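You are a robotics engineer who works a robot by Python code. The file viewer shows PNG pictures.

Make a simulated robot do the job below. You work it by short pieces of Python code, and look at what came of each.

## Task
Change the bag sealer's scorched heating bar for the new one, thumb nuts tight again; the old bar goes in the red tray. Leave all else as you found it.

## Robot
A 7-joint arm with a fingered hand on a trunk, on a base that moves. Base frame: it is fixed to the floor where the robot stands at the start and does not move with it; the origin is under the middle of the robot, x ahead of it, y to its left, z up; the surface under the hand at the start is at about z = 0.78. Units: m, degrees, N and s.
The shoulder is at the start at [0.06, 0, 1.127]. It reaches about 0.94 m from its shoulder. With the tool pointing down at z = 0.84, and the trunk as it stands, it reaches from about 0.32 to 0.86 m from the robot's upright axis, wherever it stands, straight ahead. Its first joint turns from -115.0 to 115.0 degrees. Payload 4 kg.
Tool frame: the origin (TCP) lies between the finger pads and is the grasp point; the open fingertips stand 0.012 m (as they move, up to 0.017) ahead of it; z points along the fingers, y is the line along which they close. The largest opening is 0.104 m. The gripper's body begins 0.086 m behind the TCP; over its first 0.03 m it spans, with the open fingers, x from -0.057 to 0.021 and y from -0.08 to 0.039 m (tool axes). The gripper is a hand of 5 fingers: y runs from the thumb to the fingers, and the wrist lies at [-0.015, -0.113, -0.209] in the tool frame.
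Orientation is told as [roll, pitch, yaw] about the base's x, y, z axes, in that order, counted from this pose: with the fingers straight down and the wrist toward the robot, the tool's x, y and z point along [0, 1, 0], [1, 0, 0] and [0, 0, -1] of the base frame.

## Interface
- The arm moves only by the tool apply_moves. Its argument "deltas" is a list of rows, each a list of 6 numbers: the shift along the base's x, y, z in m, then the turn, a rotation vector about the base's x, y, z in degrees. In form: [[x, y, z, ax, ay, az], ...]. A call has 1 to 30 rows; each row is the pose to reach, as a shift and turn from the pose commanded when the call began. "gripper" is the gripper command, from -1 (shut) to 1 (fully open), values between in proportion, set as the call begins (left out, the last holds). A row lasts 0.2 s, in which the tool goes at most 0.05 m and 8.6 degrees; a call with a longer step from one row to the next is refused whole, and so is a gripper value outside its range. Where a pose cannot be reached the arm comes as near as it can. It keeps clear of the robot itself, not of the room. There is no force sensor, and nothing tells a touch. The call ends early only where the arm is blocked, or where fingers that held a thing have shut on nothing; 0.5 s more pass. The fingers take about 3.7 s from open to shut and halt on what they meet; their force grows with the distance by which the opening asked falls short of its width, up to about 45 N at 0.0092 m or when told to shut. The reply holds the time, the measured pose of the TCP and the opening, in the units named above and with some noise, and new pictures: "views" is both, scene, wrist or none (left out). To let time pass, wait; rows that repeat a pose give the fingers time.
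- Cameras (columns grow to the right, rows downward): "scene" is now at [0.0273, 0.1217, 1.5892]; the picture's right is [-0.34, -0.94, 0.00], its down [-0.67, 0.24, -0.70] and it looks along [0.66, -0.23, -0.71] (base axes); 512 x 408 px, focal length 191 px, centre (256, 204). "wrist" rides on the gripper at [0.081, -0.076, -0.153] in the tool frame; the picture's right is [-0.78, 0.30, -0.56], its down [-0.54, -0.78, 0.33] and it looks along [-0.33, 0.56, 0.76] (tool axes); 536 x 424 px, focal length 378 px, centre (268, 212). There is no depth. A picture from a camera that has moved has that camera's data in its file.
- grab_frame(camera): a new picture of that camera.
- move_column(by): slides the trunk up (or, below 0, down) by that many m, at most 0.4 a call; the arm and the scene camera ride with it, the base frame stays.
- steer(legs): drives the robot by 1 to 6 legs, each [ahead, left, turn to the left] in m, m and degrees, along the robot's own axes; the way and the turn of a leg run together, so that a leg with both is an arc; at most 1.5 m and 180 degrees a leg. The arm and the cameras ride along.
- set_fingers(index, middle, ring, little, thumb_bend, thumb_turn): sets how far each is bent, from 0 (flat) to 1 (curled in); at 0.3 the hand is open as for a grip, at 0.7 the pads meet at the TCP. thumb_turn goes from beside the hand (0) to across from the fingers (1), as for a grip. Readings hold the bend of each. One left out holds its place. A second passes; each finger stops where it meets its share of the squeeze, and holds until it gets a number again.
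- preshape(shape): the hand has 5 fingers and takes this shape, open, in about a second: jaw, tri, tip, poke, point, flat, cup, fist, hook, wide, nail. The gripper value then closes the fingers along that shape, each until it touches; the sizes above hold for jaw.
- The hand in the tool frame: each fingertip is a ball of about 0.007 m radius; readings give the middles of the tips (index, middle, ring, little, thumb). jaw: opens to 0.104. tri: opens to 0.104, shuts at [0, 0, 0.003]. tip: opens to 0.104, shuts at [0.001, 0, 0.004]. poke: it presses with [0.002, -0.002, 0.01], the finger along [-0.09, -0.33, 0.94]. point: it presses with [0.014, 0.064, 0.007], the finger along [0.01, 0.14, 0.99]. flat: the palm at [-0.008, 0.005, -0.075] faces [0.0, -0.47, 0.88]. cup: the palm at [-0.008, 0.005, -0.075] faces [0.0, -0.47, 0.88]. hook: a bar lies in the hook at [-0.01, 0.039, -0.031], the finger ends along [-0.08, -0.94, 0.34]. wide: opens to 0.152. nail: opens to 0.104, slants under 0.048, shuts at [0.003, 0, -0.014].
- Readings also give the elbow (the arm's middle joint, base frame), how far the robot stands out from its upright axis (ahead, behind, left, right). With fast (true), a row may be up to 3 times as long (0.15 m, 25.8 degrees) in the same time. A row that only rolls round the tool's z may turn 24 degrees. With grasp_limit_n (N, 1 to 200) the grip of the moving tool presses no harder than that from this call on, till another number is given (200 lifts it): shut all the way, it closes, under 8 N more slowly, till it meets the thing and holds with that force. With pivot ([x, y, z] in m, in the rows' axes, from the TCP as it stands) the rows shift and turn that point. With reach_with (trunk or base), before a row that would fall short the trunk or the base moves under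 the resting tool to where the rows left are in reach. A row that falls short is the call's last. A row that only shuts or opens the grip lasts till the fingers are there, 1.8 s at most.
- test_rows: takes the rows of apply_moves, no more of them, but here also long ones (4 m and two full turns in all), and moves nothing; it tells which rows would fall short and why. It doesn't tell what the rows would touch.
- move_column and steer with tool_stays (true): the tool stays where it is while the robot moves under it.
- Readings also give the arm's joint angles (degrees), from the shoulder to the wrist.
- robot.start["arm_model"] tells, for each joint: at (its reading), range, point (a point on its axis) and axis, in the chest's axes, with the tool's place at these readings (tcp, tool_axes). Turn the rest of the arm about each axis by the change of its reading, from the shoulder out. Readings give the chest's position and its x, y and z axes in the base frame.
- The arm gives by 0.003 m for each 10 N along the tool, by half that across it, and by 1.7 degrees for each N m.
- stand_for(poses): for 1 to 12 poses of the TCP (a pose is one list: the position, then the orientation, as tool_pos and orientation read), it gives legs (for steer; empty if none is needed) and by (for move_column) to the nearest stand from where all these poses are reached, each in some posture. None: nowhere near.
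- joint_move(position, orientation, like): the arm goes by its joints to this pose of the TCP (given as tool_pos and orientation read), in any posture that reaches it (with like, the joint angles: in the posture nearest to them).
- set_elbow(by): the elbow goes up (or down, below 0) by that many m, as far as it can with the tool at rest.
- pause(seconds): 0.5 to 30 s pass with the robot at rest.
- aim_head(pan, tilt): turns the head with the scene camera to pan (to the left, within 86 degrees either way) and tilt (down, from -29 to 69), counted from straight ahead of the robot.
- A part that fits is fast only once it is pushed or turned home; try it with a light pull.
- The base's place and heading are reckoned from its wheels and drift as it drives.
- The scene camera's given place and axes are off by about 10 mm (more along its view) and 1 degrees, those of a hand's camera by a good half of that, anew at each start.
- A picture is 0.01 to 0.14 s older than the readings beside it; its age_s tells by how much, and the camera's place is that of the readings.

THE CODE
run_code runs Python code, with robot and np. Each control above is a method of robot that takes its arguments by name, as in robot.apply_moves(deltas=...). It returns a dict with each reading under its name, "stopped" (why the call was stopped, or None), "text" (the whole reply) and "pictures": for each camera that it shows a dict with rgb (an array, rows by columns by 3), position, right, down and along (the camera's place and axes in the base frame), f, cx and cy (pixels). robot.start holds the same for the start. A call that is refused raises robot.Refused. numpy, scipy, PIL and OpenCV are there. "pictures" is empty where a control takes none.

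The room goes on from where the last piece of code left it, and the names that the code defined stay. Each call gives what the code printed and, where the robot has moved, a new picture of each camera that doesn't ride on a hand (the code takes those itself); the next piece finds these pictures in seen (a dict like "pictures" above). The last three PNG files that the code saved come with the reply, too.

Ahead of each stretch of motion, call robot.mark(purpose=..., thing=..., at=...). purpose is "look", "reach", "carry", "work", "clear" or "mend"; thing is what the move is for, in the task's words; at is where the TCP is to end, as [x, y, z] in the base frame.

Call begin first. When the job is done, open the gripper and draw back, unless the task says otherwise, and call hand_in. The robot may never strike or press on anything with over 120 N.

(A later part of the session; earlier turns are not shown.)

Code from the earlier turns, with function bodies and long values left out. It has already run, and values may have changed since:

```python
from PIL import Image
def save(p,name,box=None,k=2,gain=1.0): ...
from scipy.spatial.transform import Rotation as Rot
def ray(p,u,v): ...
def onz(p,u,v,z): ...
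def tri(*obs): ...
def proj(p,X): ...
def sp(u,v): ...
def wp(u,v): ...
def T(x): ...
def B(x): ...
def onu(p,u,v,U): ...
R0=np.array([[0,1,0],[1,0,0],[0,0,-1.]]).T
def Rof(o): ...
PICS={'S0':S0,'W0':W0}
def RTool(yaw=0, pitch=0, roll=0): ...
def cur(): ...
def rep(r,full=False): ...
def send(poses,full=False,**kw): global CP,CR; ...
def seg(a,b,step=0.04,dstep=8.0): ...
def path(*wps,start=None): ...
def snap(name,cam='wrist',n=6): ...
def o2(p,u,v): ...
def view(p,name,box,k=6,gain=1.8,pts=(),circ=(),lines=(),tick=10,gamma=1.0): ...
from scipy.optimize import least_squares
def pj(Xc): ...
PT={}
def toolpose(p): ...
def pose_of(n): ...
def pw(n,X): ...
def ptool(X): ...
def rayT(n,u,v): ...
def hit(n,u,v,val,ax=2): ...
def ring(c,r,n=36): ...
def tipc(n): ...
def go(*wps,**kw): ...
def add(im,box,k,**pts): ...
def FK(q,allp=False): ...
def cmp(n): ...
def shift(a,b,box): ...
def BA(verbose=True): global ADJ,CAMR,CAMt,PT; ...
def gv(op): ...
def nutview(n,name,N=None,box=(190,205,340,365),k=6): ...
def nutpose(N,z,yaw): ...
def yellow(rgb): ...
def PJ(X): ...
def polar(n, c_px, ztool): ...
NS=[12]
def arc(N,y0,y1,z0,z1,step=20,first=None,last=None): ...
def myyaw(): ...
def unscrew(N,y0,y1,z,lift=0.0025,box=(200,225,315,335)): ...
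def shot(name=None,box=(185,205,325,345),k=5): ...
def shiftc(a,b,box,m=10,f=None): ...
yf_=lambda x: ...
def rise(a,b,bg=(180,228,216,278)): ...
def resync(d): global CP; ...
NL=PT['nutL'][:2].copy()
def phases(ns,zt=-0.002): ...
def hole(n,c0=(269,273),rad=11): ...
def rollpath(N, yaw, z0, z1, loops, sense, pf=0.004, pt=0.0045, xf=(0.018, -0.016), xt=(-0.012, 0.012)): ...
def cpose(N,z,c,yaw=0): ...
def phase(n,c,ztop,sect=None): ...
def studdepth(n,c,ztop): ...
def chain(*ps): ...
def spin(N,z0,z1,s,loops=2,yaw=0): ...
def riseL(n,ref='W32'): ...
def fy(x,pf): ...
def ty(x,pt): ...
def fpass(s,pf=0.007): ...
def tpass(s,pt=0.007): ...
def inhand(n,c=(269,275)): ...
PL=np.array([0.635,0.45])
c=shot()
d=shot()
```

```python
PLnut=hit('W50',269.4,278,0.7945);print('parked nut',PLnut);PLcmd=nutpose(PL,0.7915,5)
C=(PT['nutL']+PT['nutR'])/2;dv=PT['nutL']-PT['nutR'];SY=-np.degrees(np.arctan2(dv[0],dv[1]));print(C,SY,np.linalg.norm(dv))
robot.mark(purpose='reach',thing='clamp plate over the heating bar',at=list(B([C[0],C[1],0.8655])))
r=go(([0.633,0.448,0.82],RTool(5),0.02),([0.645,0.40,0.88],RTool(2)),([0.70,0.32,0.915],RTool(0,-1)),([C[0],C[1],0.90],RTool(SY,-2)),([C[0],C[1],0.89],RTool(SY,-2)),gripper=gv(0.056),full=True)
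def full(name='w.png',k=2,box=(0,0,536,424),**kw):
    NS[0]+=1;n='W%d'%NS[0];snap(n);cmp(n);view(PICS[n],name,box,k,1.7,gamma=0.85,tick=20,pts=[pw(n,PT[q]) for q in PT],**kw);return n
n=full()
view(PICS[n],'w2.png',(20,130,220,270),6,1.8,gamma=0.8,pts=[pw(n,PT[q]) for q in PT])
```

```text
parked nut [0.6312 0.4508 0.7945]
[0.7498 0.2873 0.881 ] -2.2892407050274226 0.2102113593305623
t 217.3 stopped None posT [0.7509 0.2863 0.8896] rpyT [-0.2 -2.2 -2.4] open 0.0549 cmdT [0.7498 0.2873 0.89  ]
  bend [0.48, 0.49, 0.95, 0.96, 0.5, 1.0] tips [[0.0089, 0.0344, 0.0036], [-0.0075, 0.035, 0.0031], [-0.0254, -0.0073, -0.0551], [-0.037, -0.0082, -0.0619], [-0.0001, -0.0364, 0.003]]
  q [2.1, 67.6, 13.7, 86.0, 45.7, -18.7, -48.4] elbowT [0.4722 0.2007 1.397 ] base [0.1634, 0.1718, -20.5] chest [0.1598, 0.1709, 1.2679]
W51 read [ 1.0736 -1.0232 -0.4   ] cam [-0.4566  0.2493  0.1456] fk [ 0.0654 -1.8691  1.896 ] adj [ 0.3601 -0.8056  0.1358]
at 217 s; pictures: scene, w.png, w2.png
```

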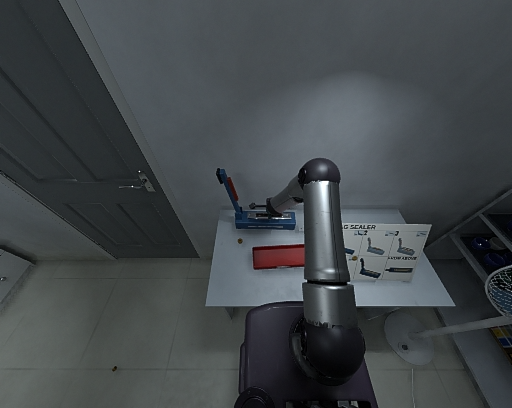

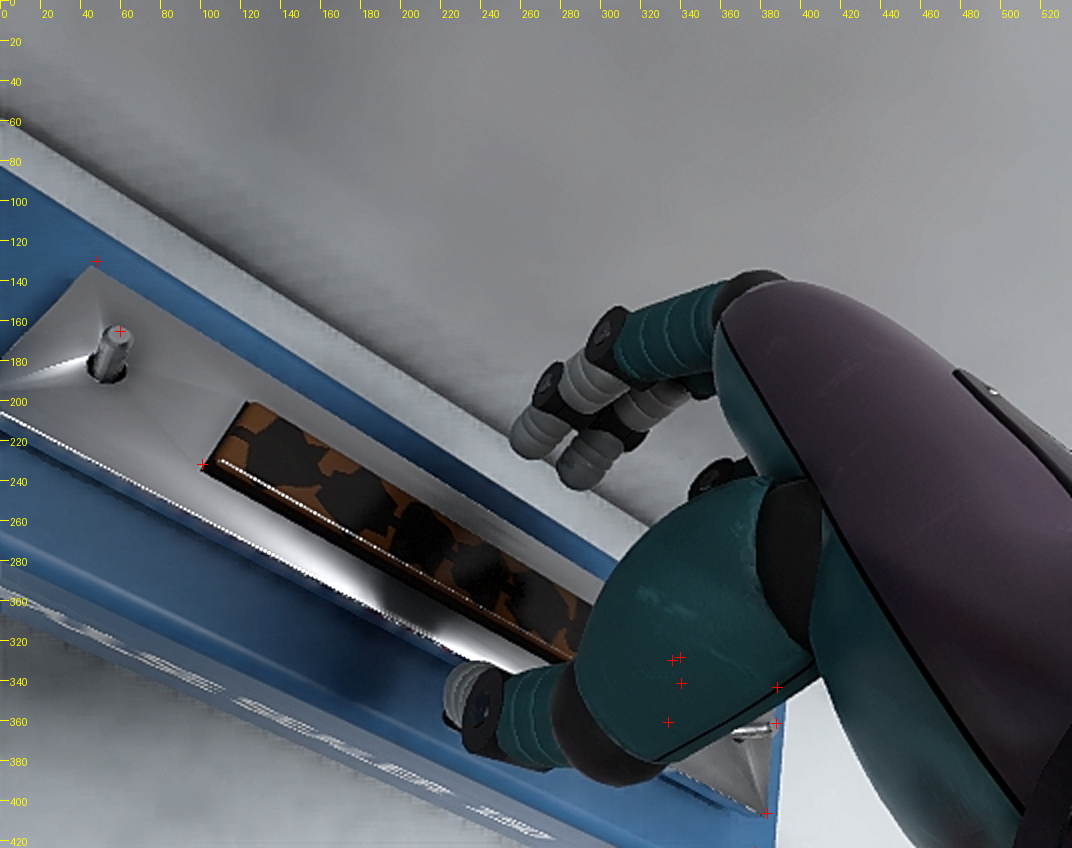

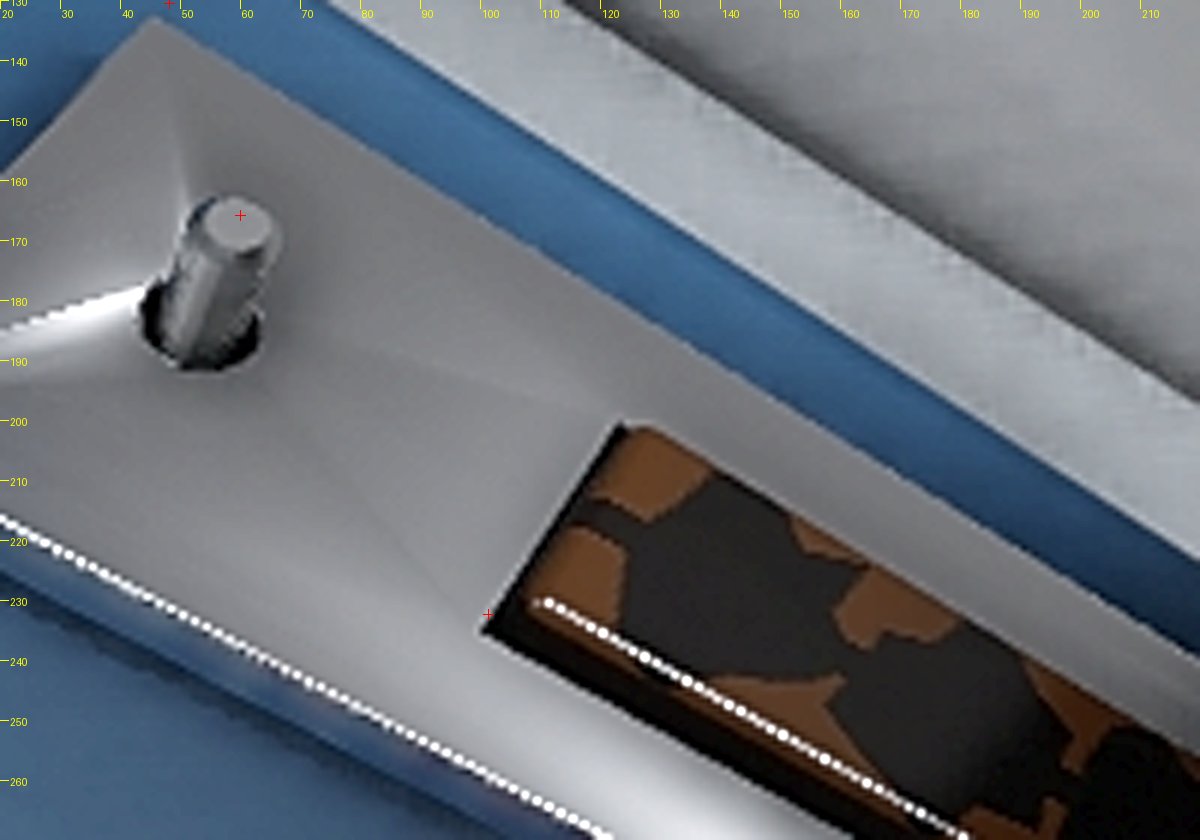

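```python
a=hit('W51',20+240/6,130+645/6,0.8655);print(a,hit('W51',20+240/6,130+706/6,a[0],0))
a=hit('W40',185+(783-700)/5,205+347/5,0.8655);print(a,hit('W40',185+(750-700)/5,205+370/5,a[0],0))
def rrect(c,yaw,L,Wd,z,rad=0.01):
    o=[]
    for k,(sx,sy) in enumerate([(1,1),(-1,1),(-1,-1),(1,-1)]):
        for t in np.linspace(0,np.pi/2,5)+k*np.pi/2: o.append([sx*(Wd/2-rad)+rad*np.cos(t),sy*(L/2-rad)+rad*np.sin(t),0])
    o.append(o[0]);return np.array(o)@Rot.from_euler('z',yaw,degrees=True).as_matrix().T+[c[0],c[1],z]
# outer top edge points of the tray rim, picked in the pictures (2x pixels)
E={'back':[('W2',200,548),('W2',420,648),('W2',590,728),('W3',400,808),('W3',300,840),('W26',780,815),('W26',840,845),('W4',650,775),('W9',100,110),('W9',20,222)],
'left':[('W2',60,605),('W2',10,690),('W26',640,776)]}
for z in (0.81,0.815,0.82):
    print(z,[tuple(hit(n,u/2,v/2,z)[:2].round(4).tolist()) for n,u,v in E['back']])
ims=[]
for n,box in [('W2',(0,244,300,424)),('W26',(236,344,536,424)),('W3',(50,364,350,424)),('W4',(200,344,500,424)),('W9',(0,0,300,150))]:
    ims.append(view(PICS[n],None,box,3,2.0,gamma=0.85,tick=20))
Image.fromarray(np.vstack(ims[:2])).save('w.png');Image.fromarray(np.vstack(ims[2:])).save('w2.png')
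view(PICS['W1'],'w3.png',(70,120,320,350),4,1.8,tick=20)
```

```text
[0.7315 0.3772 0.8655] [0.7315 0.3751 0.8536]
[0.7334 0.4095 0.8655] [0.7334 0.4088 0.8565]
0.81 [(0.5877, 0.3442), (0.5934, 0.2192), (0.5974, 0.0985), (0.5975, 0.1706), (0.5944, 0.2136), (0.5864, 0.3322), (0.5872, 0.3037), (0.6007, 0.1326), (0.5915, 0.2856), (0.5951, 0.2354)]
0.815 [(0.5862, 0.3446), (0.5919, 0.2212), (0.5958, 0.1021), (0.5981, 0.1728), (0.5951, 0.2152), (0.5847, 0.3378), (0.5855, 0.3102), (0.6042, 0.1355), (0.593, 0.2816), (0.5964, 0.2325)]
0.82 [(0.5848, 0.345), (0.5904, 0.2232), (0.5943, 0.1056), (0.5988, 0.175), (0.5957, 0.2168), (0.583, 0.3435), (0.5838, 0.3167), (0.6076, 0.1383), (0.5945, 0.2776), (0.5978, 0.2296)]
at 217 s; pictures: w.png, w2.png, w3.png
```

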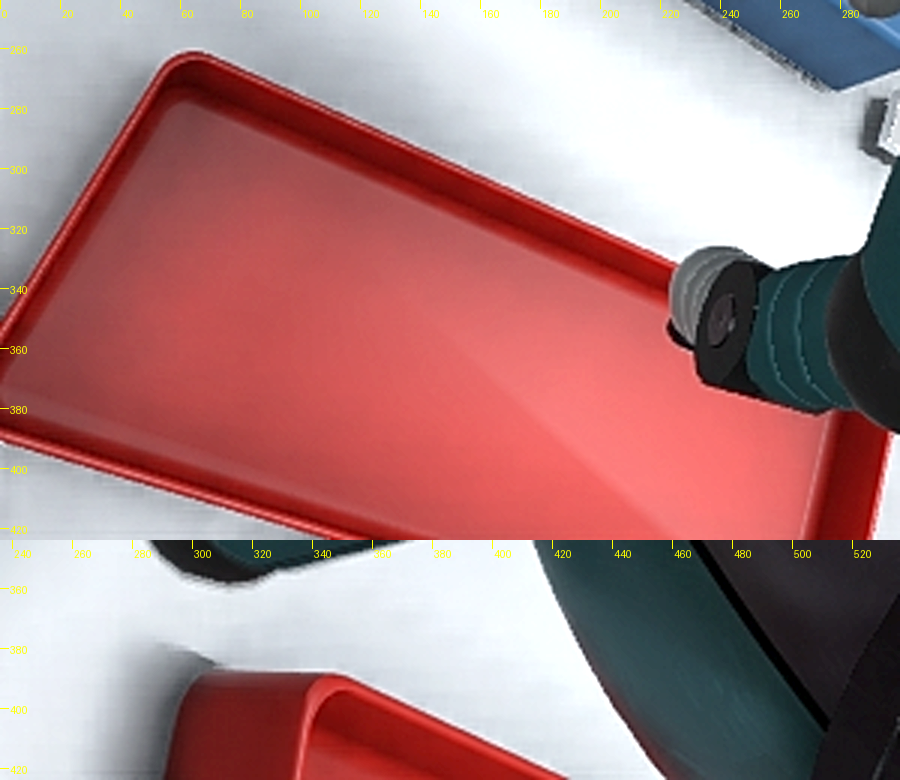

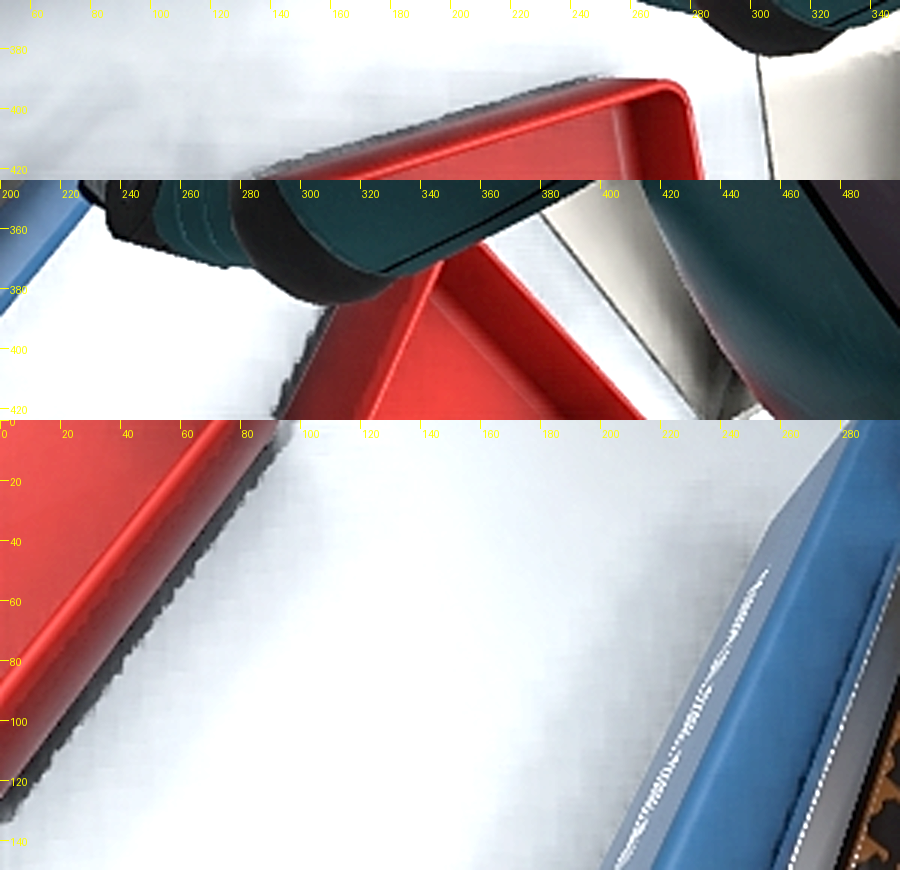

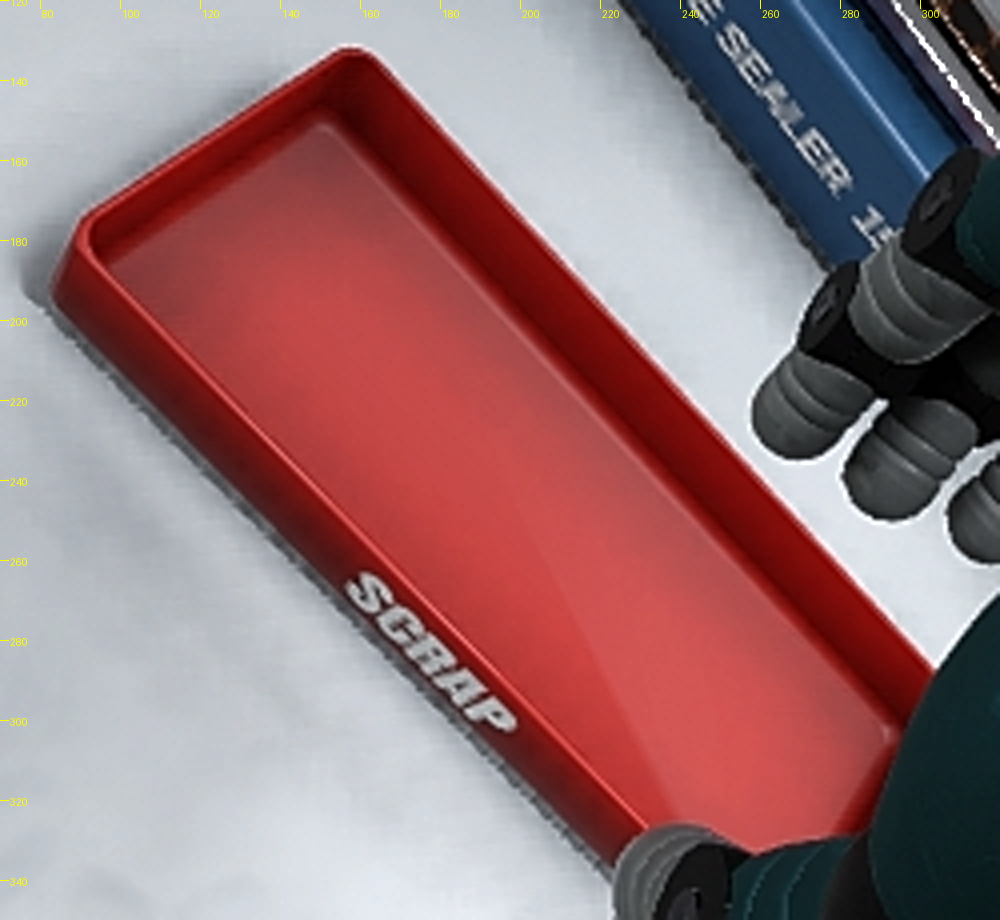

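```python
RP=RTool(SY,-1.5);GP=np.array([C[0]-0.0003,C[1]+0.0005,0.8638])
r=go((GP+[0,0,0.006],RP,0.012),(GP,RP,0.004),full=True)
r=send([(GP,RP)]*2,gripper=gv(0.025),grasp_limit_n=11,full=True)
n=full()
view(PICS[n],'w2.png',(200,210,420,424),5,1.8,gamma=0.8,pts=[pw(n,PT[q]) for q in PT],circ=tipc(n))
```

```text
t 218.4 stopped None posT [0.7501 0.2862 0.8634] rpyT [-0.3 -1.5 -2.5] open 0.0549 cmdT [0.7495 0.2878 0.8638]
  bend [0.48, 0.49, 0.95, 0.96, 0.5, 1.0] tips [[0.0089, 0.0344, 0.0036], [-0.0075, 0.035, 0.0031], [-0.0254, -0.0073, -0.0551], [-0.037, -0.0082, -0.0619], [-0.0001, -0.0364, 0.003]]
  q [2.3, 71.4, 14.1, 83.6, 44.0, -19.4, -47.6] elbowT [0.4745 0.1996 1.3768] base [0.1634, 0.1718, -20.5] chest [0.1599, 0.1709, 1.2679]
t 220.2 stopped None posT [0.7499 0.2863 0.8629] rpyT [-0.3 -1.5 -2.5] open 0.0388 cmdT [0.7495 0.2878 0.8638]
  bend [0.56, 0.56, 1.0, 1.0, 0.55, 1.0] tips [[0.0089, 0.026, 0.0034], [-0.0085, 0.0262, 0.0033], [-0.0252, -0.0063, -0.0645], [-0.0373, -0.0062, -0.0689], [-0.0005, -0.0265, 0.0025]]
  q [2.3, 71.5, 14.2, 83.6, 43.9, -19.4, -47.5] elbowT [0.4745 0.1996 1.3768] base [0.1634, 0.1718, -20.5] chest [0.16, 0.1708, 1.2679]
W52 read [ 0.4253 -1.5491 -0.9   ] cam [-0.6327  0.4257 -0.6581] fk [-1.1781 -1.1137  1.3277] adj [-0.2124 -1.0489 -0.5607]
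at 220 s; pictures: scene, w.png, w2.png
```

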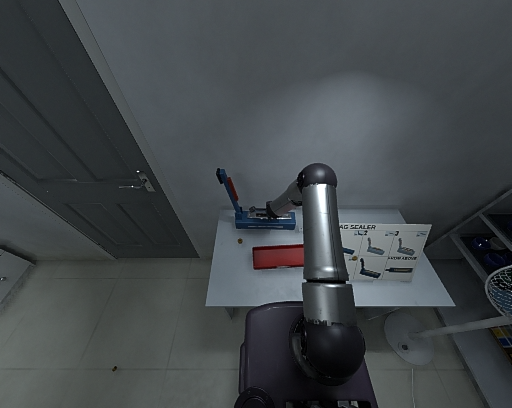

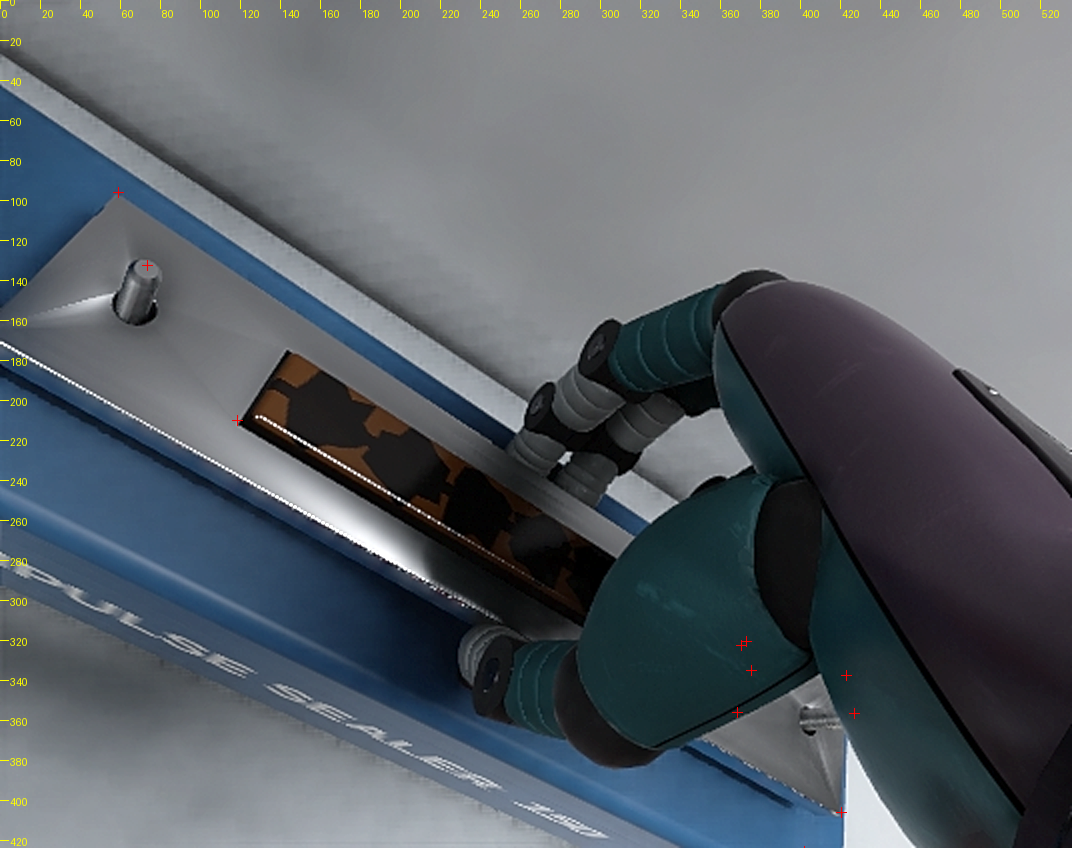

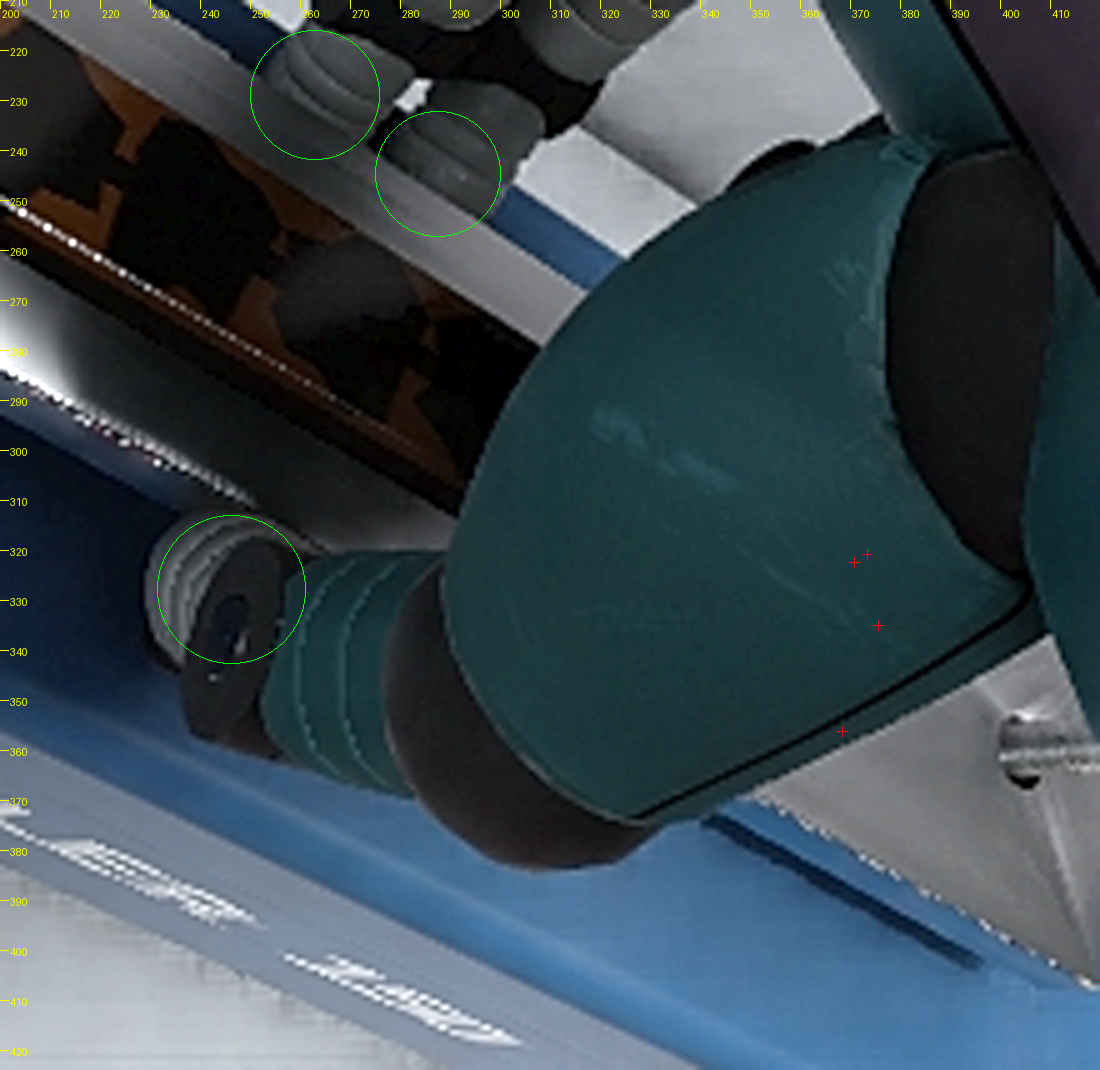

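```python
robot.mark(purpose='carry',thing='clamp plate',at=list(B([0.57,0.365,0.825])))
r=go((GP+[0,0,0.009],RP,0.003),full=True)
n=full()
def ends(ns,name='w2.png',bl=(20,90,150,200),br=(360,314,440,424)):
    Image.fromarray(np.vstack([np.hstack([view(PICS[n],None,bl,5,1.8,gamma=0.8,pts=[pw(n,PT['nutL'])]),view(PICS[n],None,br,5,1.8,gamma=0.8,pts=[pw(n,PT['nutR'])])]) for n in ns])).save(name)
ends(['W52',n])
```

```text
t 221.6 stopped None posT [0.7502 0.2871 0.8733] rpyT [-0.3 -1.5 -2.5] open 0.0383 cmdT [0.7495 0.2878 0.8728]
  bend [0.56, 0.56, 1.0, 1.0, 0.55, 1.0] tips [[0.0089, 0.026, 0.0034], [-0.0085, 0.0262, 0.0033], [-0.0241, -0.0056, -0.0653], [-0.0374, -0.006, -0.0718], [-0.0005, -0.0265, 0.0025]]
  q [1.8, 69.9, 13.6, 84.5, 44.9, -18.9, -47.7] elbowT [0.4775 0.2033 1.3878] base [0.1634, 0.1718, -20.5] chest [0.1601, 0.1709, 1.2679]
W53 read [ 0.7497 -0.6861  0.5   ] cam [-0.7353  0.7077 -0.1581] fk [-0.7055 -0.5543  2.7655] adj [-0.1618 -0.5622  0.4072]
at 222 s; pictures: scene, w.png, w2.png
```

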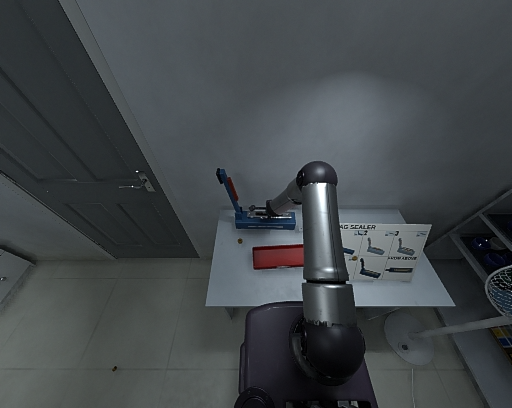

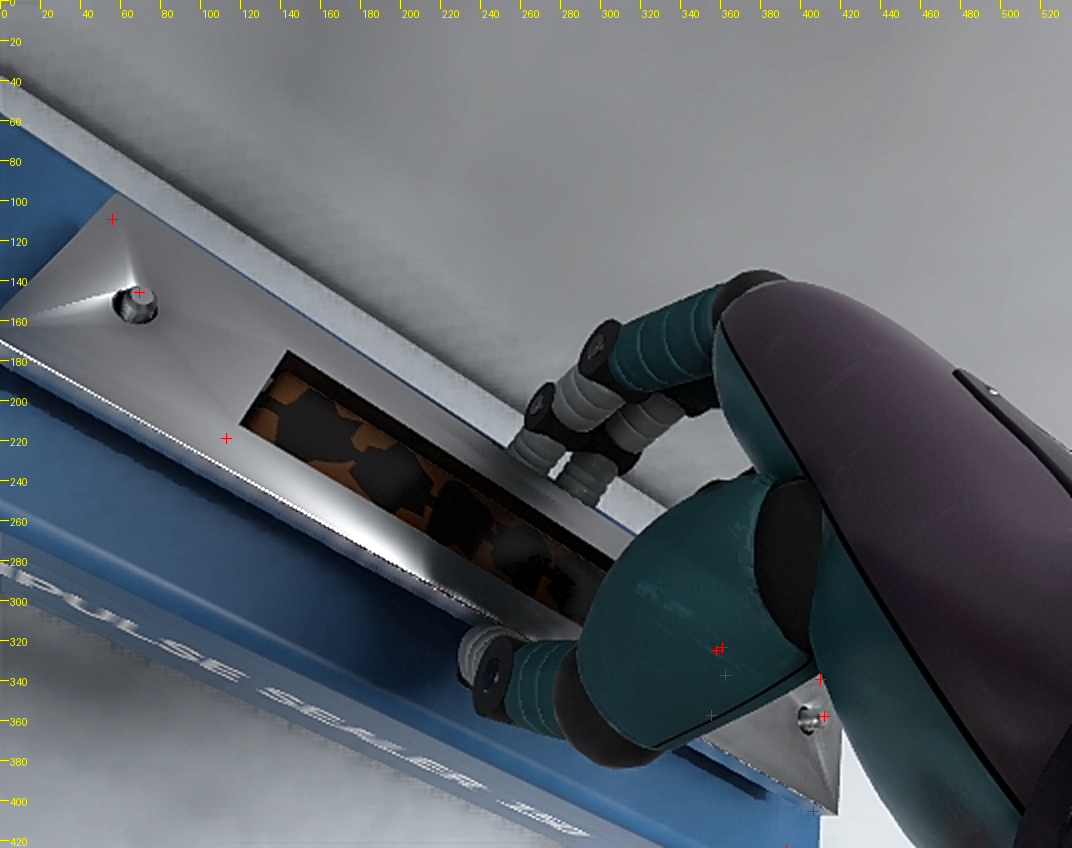

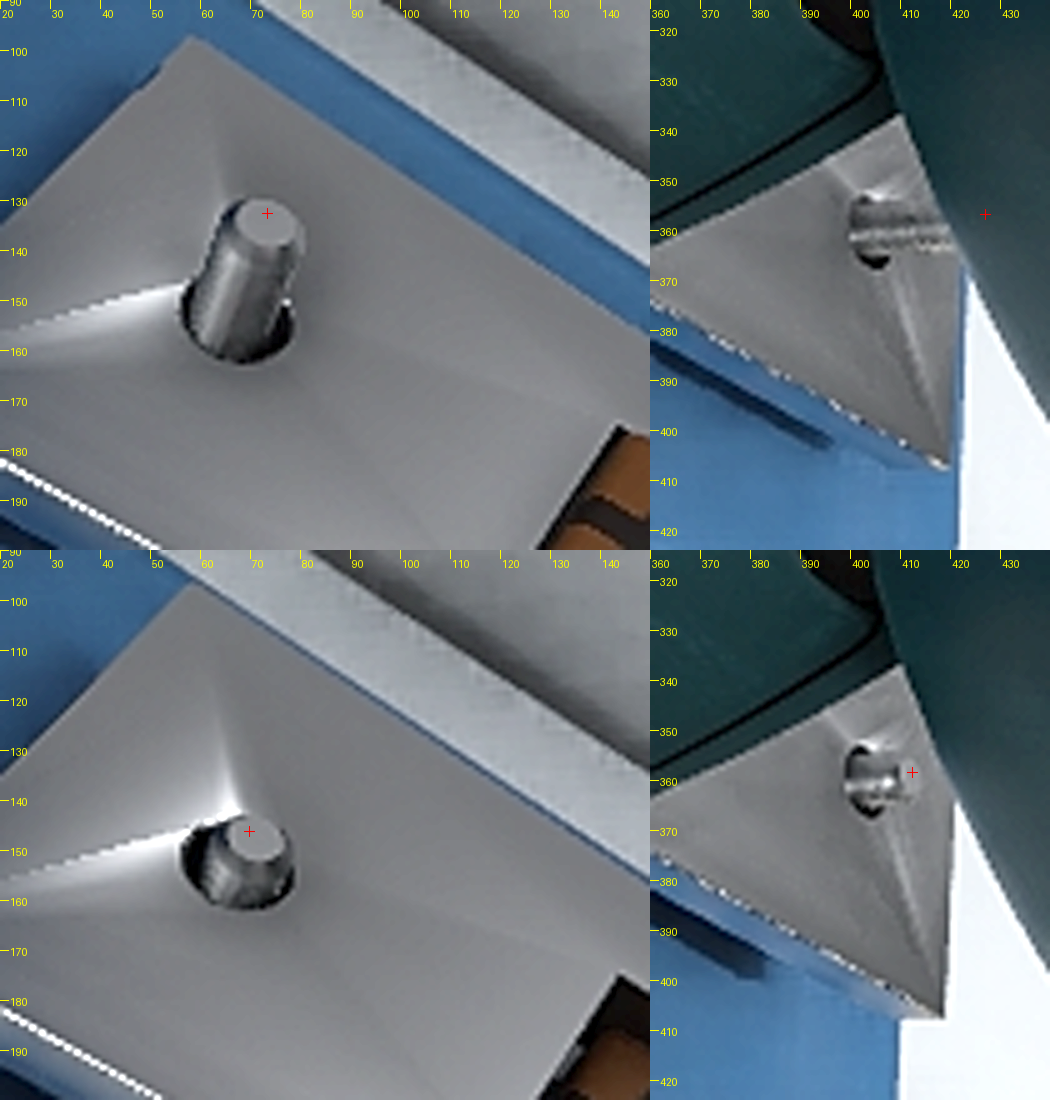

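```python
E=[]
def e(n,o,side,*ps):
    for x,y in ps:E.append((n,side,o[0]+x/3,o[1]+y/3))
e('W2',(0,244),'b',(300,101),(600,238));e('W2',(0,244),'l',(100,178),(20,310));e('W2',(0,244),'f',(50,447),(300,523));e('W2',(0,244),'r',(880,510))
e('W26',(236,344-180),'b',(400,704),(550,777));e('W26',(236,344-180),'l',(303,740),(300,775))
e('W3',(50,364),'b',(350,175),(600,100));e('W3',(50,364),'r',(695,150));e('W4',(200,344-60),'b',(425,290),(372,412));e('W9',(0,-140),'b',(210,427),(10,680))
def f(x):
    o=[];Q=Rot.from_euler('z',x[2],degrees=True).as_matrix()[:2,:2]
    for n,s,u,v in E:
        q=Q.T@(hit(n,u,v,x[5])[:2]-x[:2]);o.append({'b':q[0]-x[4]/2,'f':q[0]+x[4]/2,'l':q[1]-x[3]/2,'r':q[1]+x[3]/2}[s])
    return np.array(o)
s=least_squares(f,[0.53,0.24,3,0.28,0.11,0.815]);TR=s.x;print(TR,s.fun*1e3);print(rrect(TR[:2],TR[2],TR[3],TR[4],TR[5],0)[::5])
r=go((GP+[0,0,0.027],RP,0.005),(GP+[0,0,0.036],RP,0.009),full=True)
n=full();view(PICS[n],'w2.png',(330,324,440,424),9,1.5)
```

```text
[0.5351 0.2344 3.1336 0.2873 0.106  0.8181] [ 0.1088 -1.449   0.0183 -0.2887  0.18   -0.18   -0.6851  1.0078  0.157
  0.3652 -0.0948  1.1533  0.3787  0.6851 -0.0572 -0.1694 -0.6741 -0.456 ]
[[0.5802 0.3807 0.8181]
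 [0.4743 0.3749 0.8181]
 [0.49   0.088  0.8181]
 [0.5959 0.0938 0.8181]
 [0.5802 0.3807 0.8181]]
t 223.8 stopped None posT [0.7501 0.2887 0.9008] rpyT [-0.3 -1.6 -2.4] open 0.0385 cmdT [0.7495 0.2878 0.8998]
  bend [0.56, 0.56, 1.0, 1.0, 0.56, 1.0] tips [[0.0076, 0.0256, 0.0043], [-0.0085, 0.0262, 0.0033], [-0.0241, -0.0056, -0.0653], [-0.0374, -0.006, -0.0718], [-0.0002, -0.0273, 0.0032]]
  q [1.2, 66.0, 12.7, 86.7, 48.7, -17.4, -50.2] elbowT [0.4673 0.2047 1.4081] base [0.1634, 0.1719, -20.5] chest [0.1608, 0.1716, 1.2679]
W54 read [0.6125 0.8603 1.    ] cam [-1.3931  0.4682  0.5419] fk [-1.7201 -0.6084  0.8666] adj [-0.468   0.1964  0.994 ]
at 224 s; pictures: scene, w.png, w2.png
```

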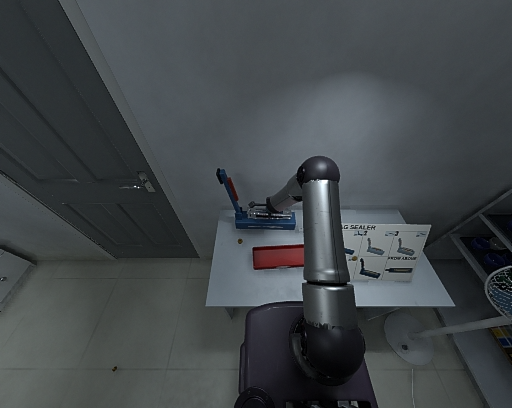

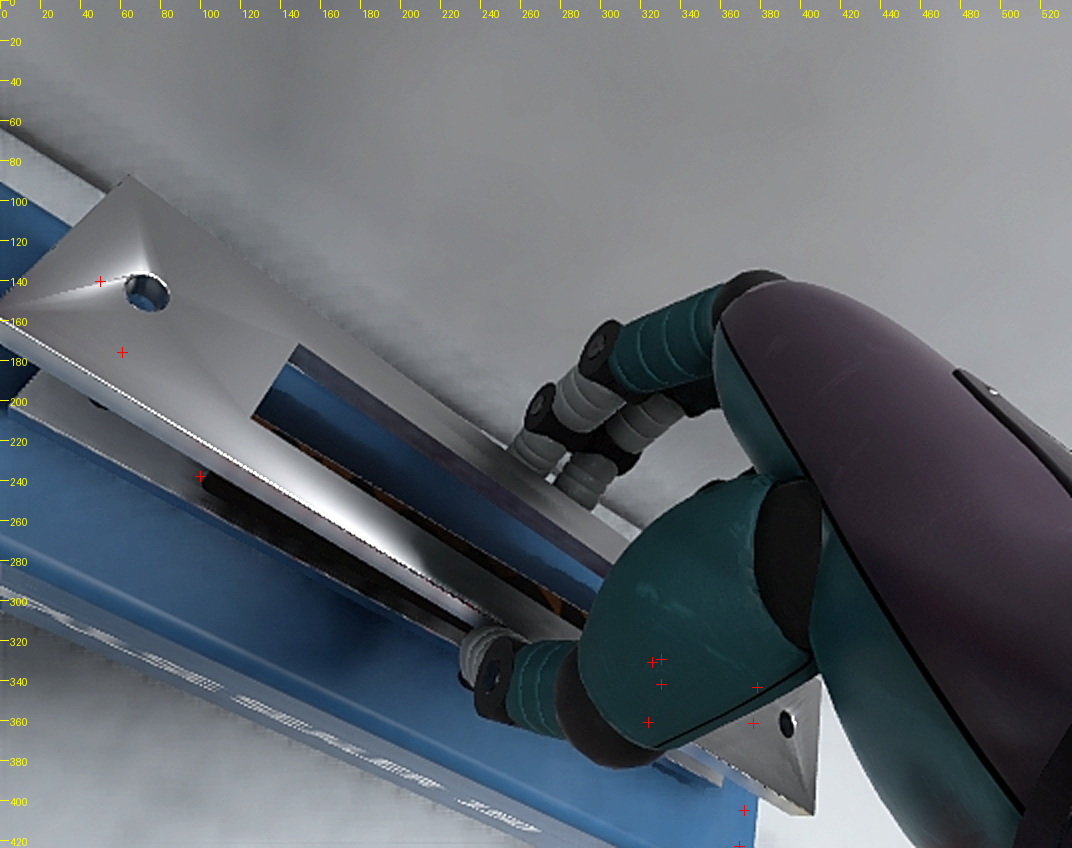

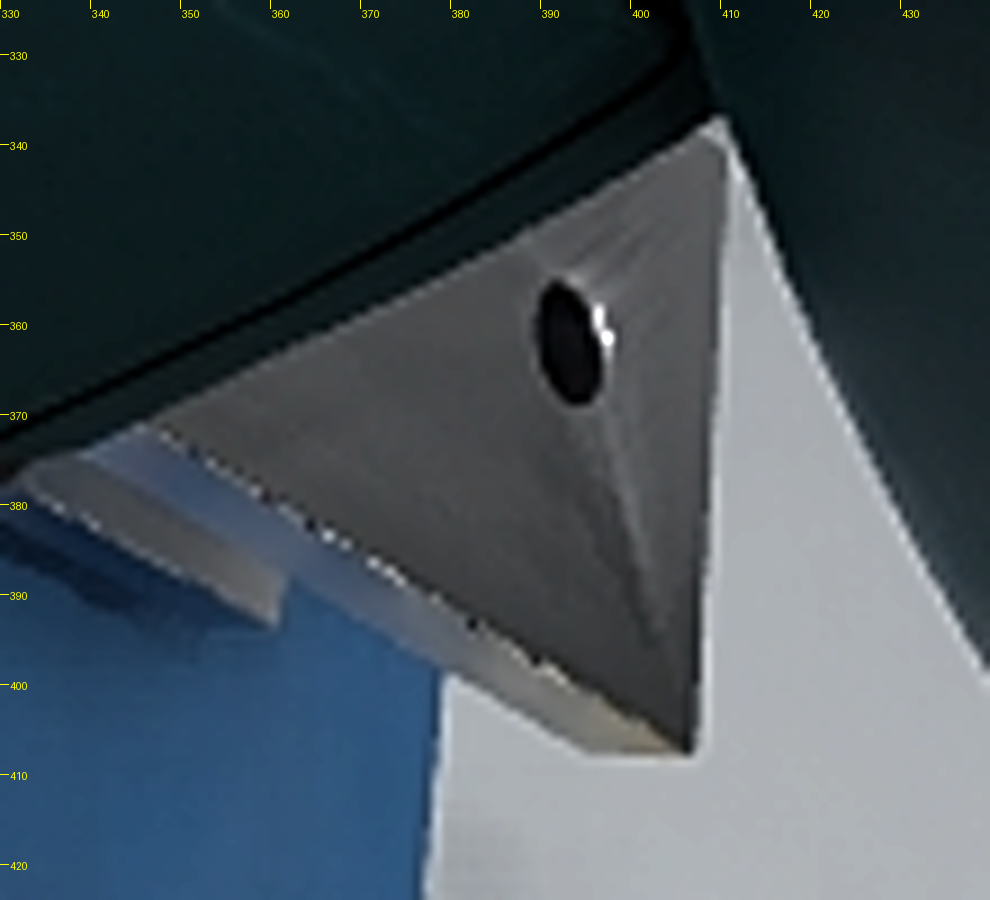

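```python
snap('W54b')
a=[view(PICS[n],None,(30,70,170,225),4,1.8,gamma=0.8) for n in('W52','W54b')]
b=[view(PICS[n],None,(330,334,470,424),4,1.8,gamma=0.8) for n in('W52','W54b')]
Image.fromarray(np.vstack([np.hstack(a),np.hstack(b)])).save('w.png')
```

```text
at 224 s; pictures: w.png
```

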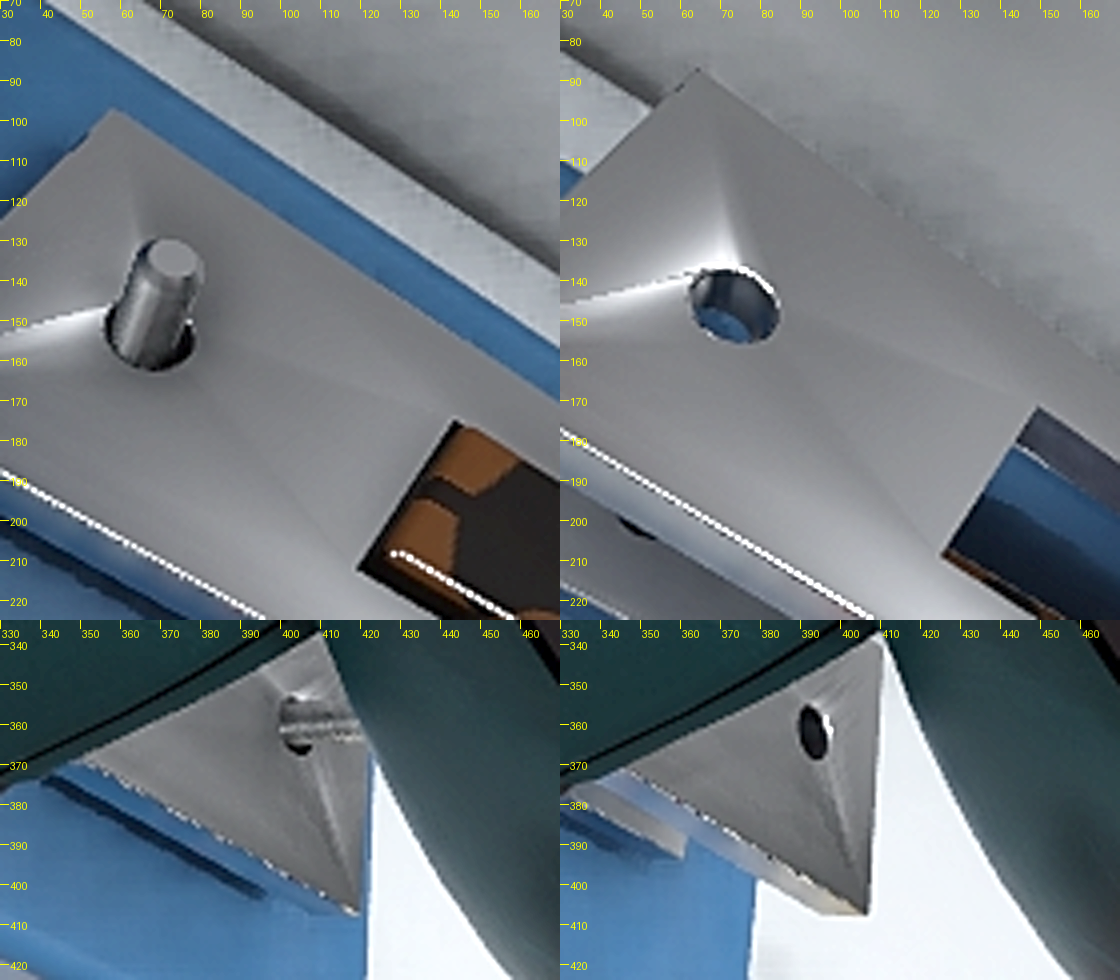

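```python
def cv_(o,k,**p): return {n:(o[0]+x/k,o[1]+y/k) for n,(x,y) in p.items()}
o52={**cv_((30,70),4,hL=(149.5,334),BL=(113,107),wBL=(456,420),wFL=(356,569)),**cv_((330,334-155),4,hR=(297,725),FR=(360,915))}
o54={**cv_((30-140,70),4,hL=(735,304),BL=(697,67),wBL=(1038,407),wFL=(941,554)),**cv_((330-140,334-155),4,hR=(815,732),FR=(870,915),BR=(885,647))}
X={k:hit('W52',*v,0.8655) for k,v in o52.items()};c=(X['hL']+X['hR'])/2;d=X['hL']-X['hR'];ya=-np.arctan2(d[0],d[1]);Q=Rot.from_euler('z',ya).as_matrix()
print(c,np.degrees(ya));PM={k:Q.T@(v-c) for k,v in X.items()};print(PM)
def pnp(model,obs,prior=None):
    # pose of a held thing in the tool frame; model axes: across (ahead), along (left), up
    ks=[k for k in obs if k in model];M=np.array([model[k] for k in ks]);U=np.array([obs[k] for k in ks])
    def un(x): return R0.T@x[:3],R0.T@Rot.from_euler('xyz',x[3:],degrees=True).as_matrix()
    def f(x):
        t,R=un(x);o=list((PJ(M@R.T+t)-U).ravel()/0.4)
        if prior is not None:o+=list((x-prior[0])/prior[1])
        return o
    s=least_squares(f,np.zeros(6),x_scale=[1e-3]*3+[1]*3);sd=np.sqrt(np.diag(np.linalg.inv(s.jac.T@s.jac)))
    print('pose(ahead,left,up mm | r p y)',(s.x[:3]*1e3).round(1),s.x[3:].round(2),'sd',(sd[:3]*1e3).round(1),sd[3:].round(2),'cost',round(s.cost,1));return un(s.x)
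pnp(PM,o52);tP,RPt=pnp(PM,o54)
p_,R_=pose_of('W54');print('plate world',p_+R_@tP,Rot.from_matrix(R_@RPt).as_euler('xyz',degrees=True))
for th in(0.008,0.009,0.010): print(th,PJ([tP+RPt@(PM['FR']-[0,0,th])]),(330+590/9,324+755/9))
```

```text
[0.7492 0.2869 0.8655] -2.4051246159338184
{'hL': array([0.   , 0.105, 0.   ]), 'BL': array([0.021 , 0.1218, 0.    ]), 'wBL': array([0.0111, 0.0756, 0.    ]), 'wFL': array([-0.0109,  0.0758,  0.    ]), 'hR': array([ 0.   , -0.105,  0.   ]), 'FR': array([-0.0211, -0.121 ,  0.    ])}
pose(ahead,left,up mm | r p y) [-0.   0.1  2.3] [0.26 1.55 0.1 ] sd [0.2 0.1 0.3] [0.19 0.74 0.1 ] cost 0.0
pose(ahead,left,up mm | r p y) [-0.  -0.7  1.8] [4.54 3.18 0.15] sd [0.2 0.1 0.3] [0.17 0.67 0.12] cost 1.3
plate world [0.7489 0.2873 0.9026] [ 4.2613  1.6427 -2.3078]
0.008 [[395.9434 407.6594]] (395.55555555555554, 407.8888888888889)
0.009 [[394.5221 407.62  ]] (395.55555555555554, 407.8888888888889)
0.01 [[393.1092 407.5809]] (395.55555555555554, 407.8888888888889)
at 224 s; pictures: none, as the robot has not moved
```

```python
def Rz(a): return Rot.from_euler('z',a,degrees=True).as_matrix()
def place(t,Rh,pos,yaw):
    R=Rz(yaw)@Rh.T;return np.array(pos,float)-R@t,R
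PP=np.array([0.5651,0.3639,0.8265])
pp,Rp=place(tP,RPt,PP,35);print(pp,Rot.from_matrix(Rp@R0.T).as_euler('xyz',degrees=True))
r=go(place(tP,RPt,[0.742,0.288,0.915],-2)+(0.02,),place(tP,RPt,[0.68,0.31,0.912],8)+(0.035,),place(tP,RPt,[0.59,0.355,0.875],30)+(0.035,),(pp+[0,0,0.022],Rp,0.025),(pp+[0,0,0.007],Rp,0.008),full=True)
n=full(lines=[[pw('W54',x) for x in []]])
view(PICS[n],'w.png',(0,0,536,424),2,1.7,gamma=0.85,tick=20,lines=[[pw(n,x) for x in rrect(TR[:2],TR[2],TR[3],TR[4],TR[5])]],pts=list(o54.values()))
```

```text
[0.5649 0.3644 0.8246] [-4.5384 -3.1843 35.1053]
t 226.8 stopped None posT [0.5651 0.3633 0.8302] rpyT [-4.7 -3.3 35. ] open 0.0381 cmdT [0.5649 0.3644 0.8316]
  bend [0.56, 0.56, 1.0, 1.0, 0.55, 1.0] tips [[0.0099, 0.0267, 0.0043], [-0.0085, 0.0262, 0.0033], [-0.0241, -0.0056, -0.0653], [-0.0374, -0.006, -0.0718], [-0.0002, -0.0273, 0.0032]]
  q [11.0, 76.1, 25.1, 111.0, -1.9, -38.3, -46.9] elbowT [0.4812 0.1496 1.3534] base [0.1634, 0.1718, -20.5] chest [0.1604, 0.1717, 1.2674]
W55 read [ 0.2407 -1.1524 -1.417 ] cam [-0.2853 -0.0186  0.4194] fk [-0.6189 -0.7313 -0.2206] adj [ 0.2046 -0.8736 -0.2456]
at 227 s; pictures: scene, w.png
```

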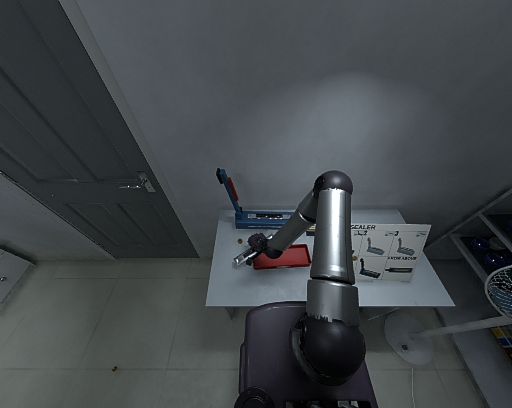

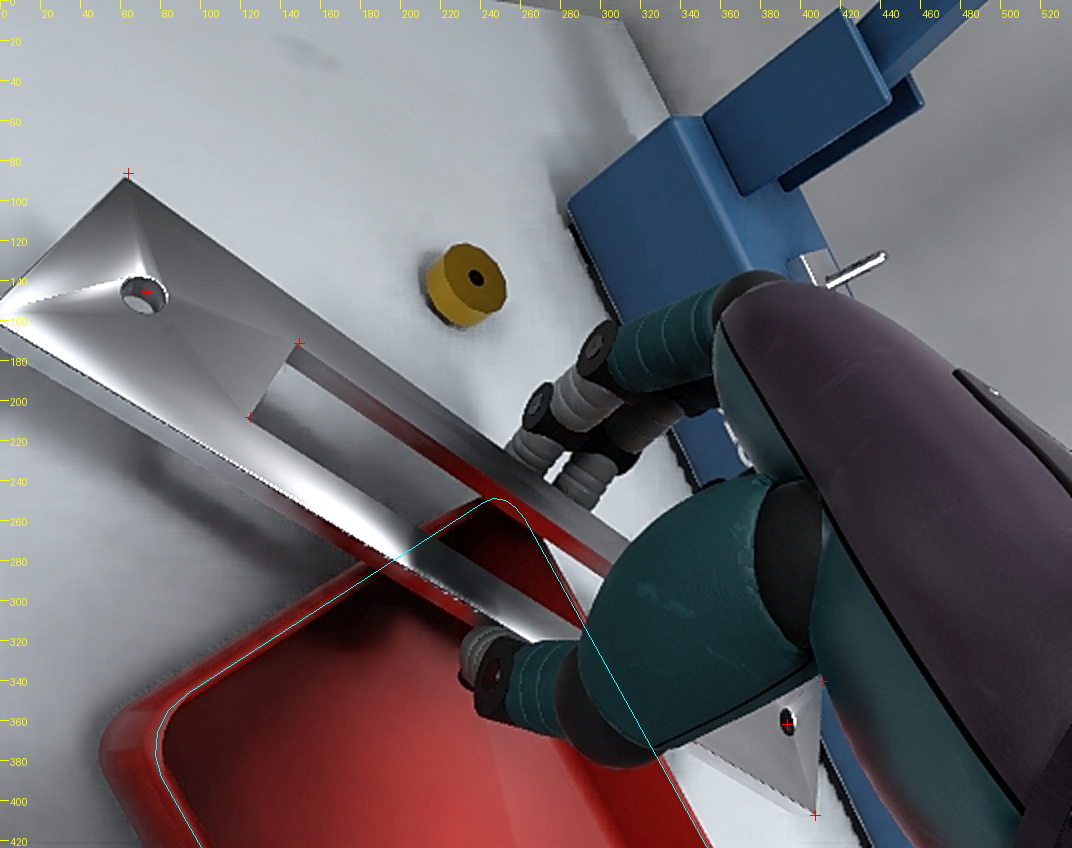

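```python
pp2=pp+[-0.001,0,-0.0005]
r=go((pp2,Rp,0.0025),full=True)
n=full()
view(PICS[n],'w.png',(0,60,460,424),2,1.7,gamma=0.85,tick=20,lines=[[pw(n,x) for x in rrect(TR[:2],TR[2],TR[3],TR[4],TR[5])]],pts=list(o54.values()))
print(shiftc('W55',n,(50,125,95,165)),shiftc('W55',n,(380,345,412,412)),shiftc('W55',n,(205,115,260,170),m=14))
```

```text
t 227.9 stopped None posT [0.5642 0.3643 0.8264] rpyT [-4.7 -3.4 35.1] open 0.0381 cmdT [0.5639 0.3644 0.8241]
  bend [0.56, 0.56, 1.0, 1.0, 0.55, 1.0] tips [[0.0099, 0.0267, 0.0043], [-0.0085, 0.0262, 0.0033], [-0.0241, -0.0056, -0.0653], [-0.0374, -0.006, -0.0718], [-0.0002, -0.0273, 0.0032]]
  q [10.9, 77.0, 25.0, 110.4, -2.3, -38.6, -46.8] elbowT [0.4849 0.1464 1.3465] base [0.1634, 0.1718, -20.5] chest [0.1598, 0.1709, 1.269]
W56 read [ 0.3262 -0.1018  2.283 ] cam [-0.2167  0.4937  0.5194] fk [0.4016 0.1954 2.3782] adj [0.3177 0.156  1.6365]
[ 0.75 -1.  ] [-0.75  -0.375] [ 4.75  -1.875]
at 228 s; pictures: scene, w.png
```

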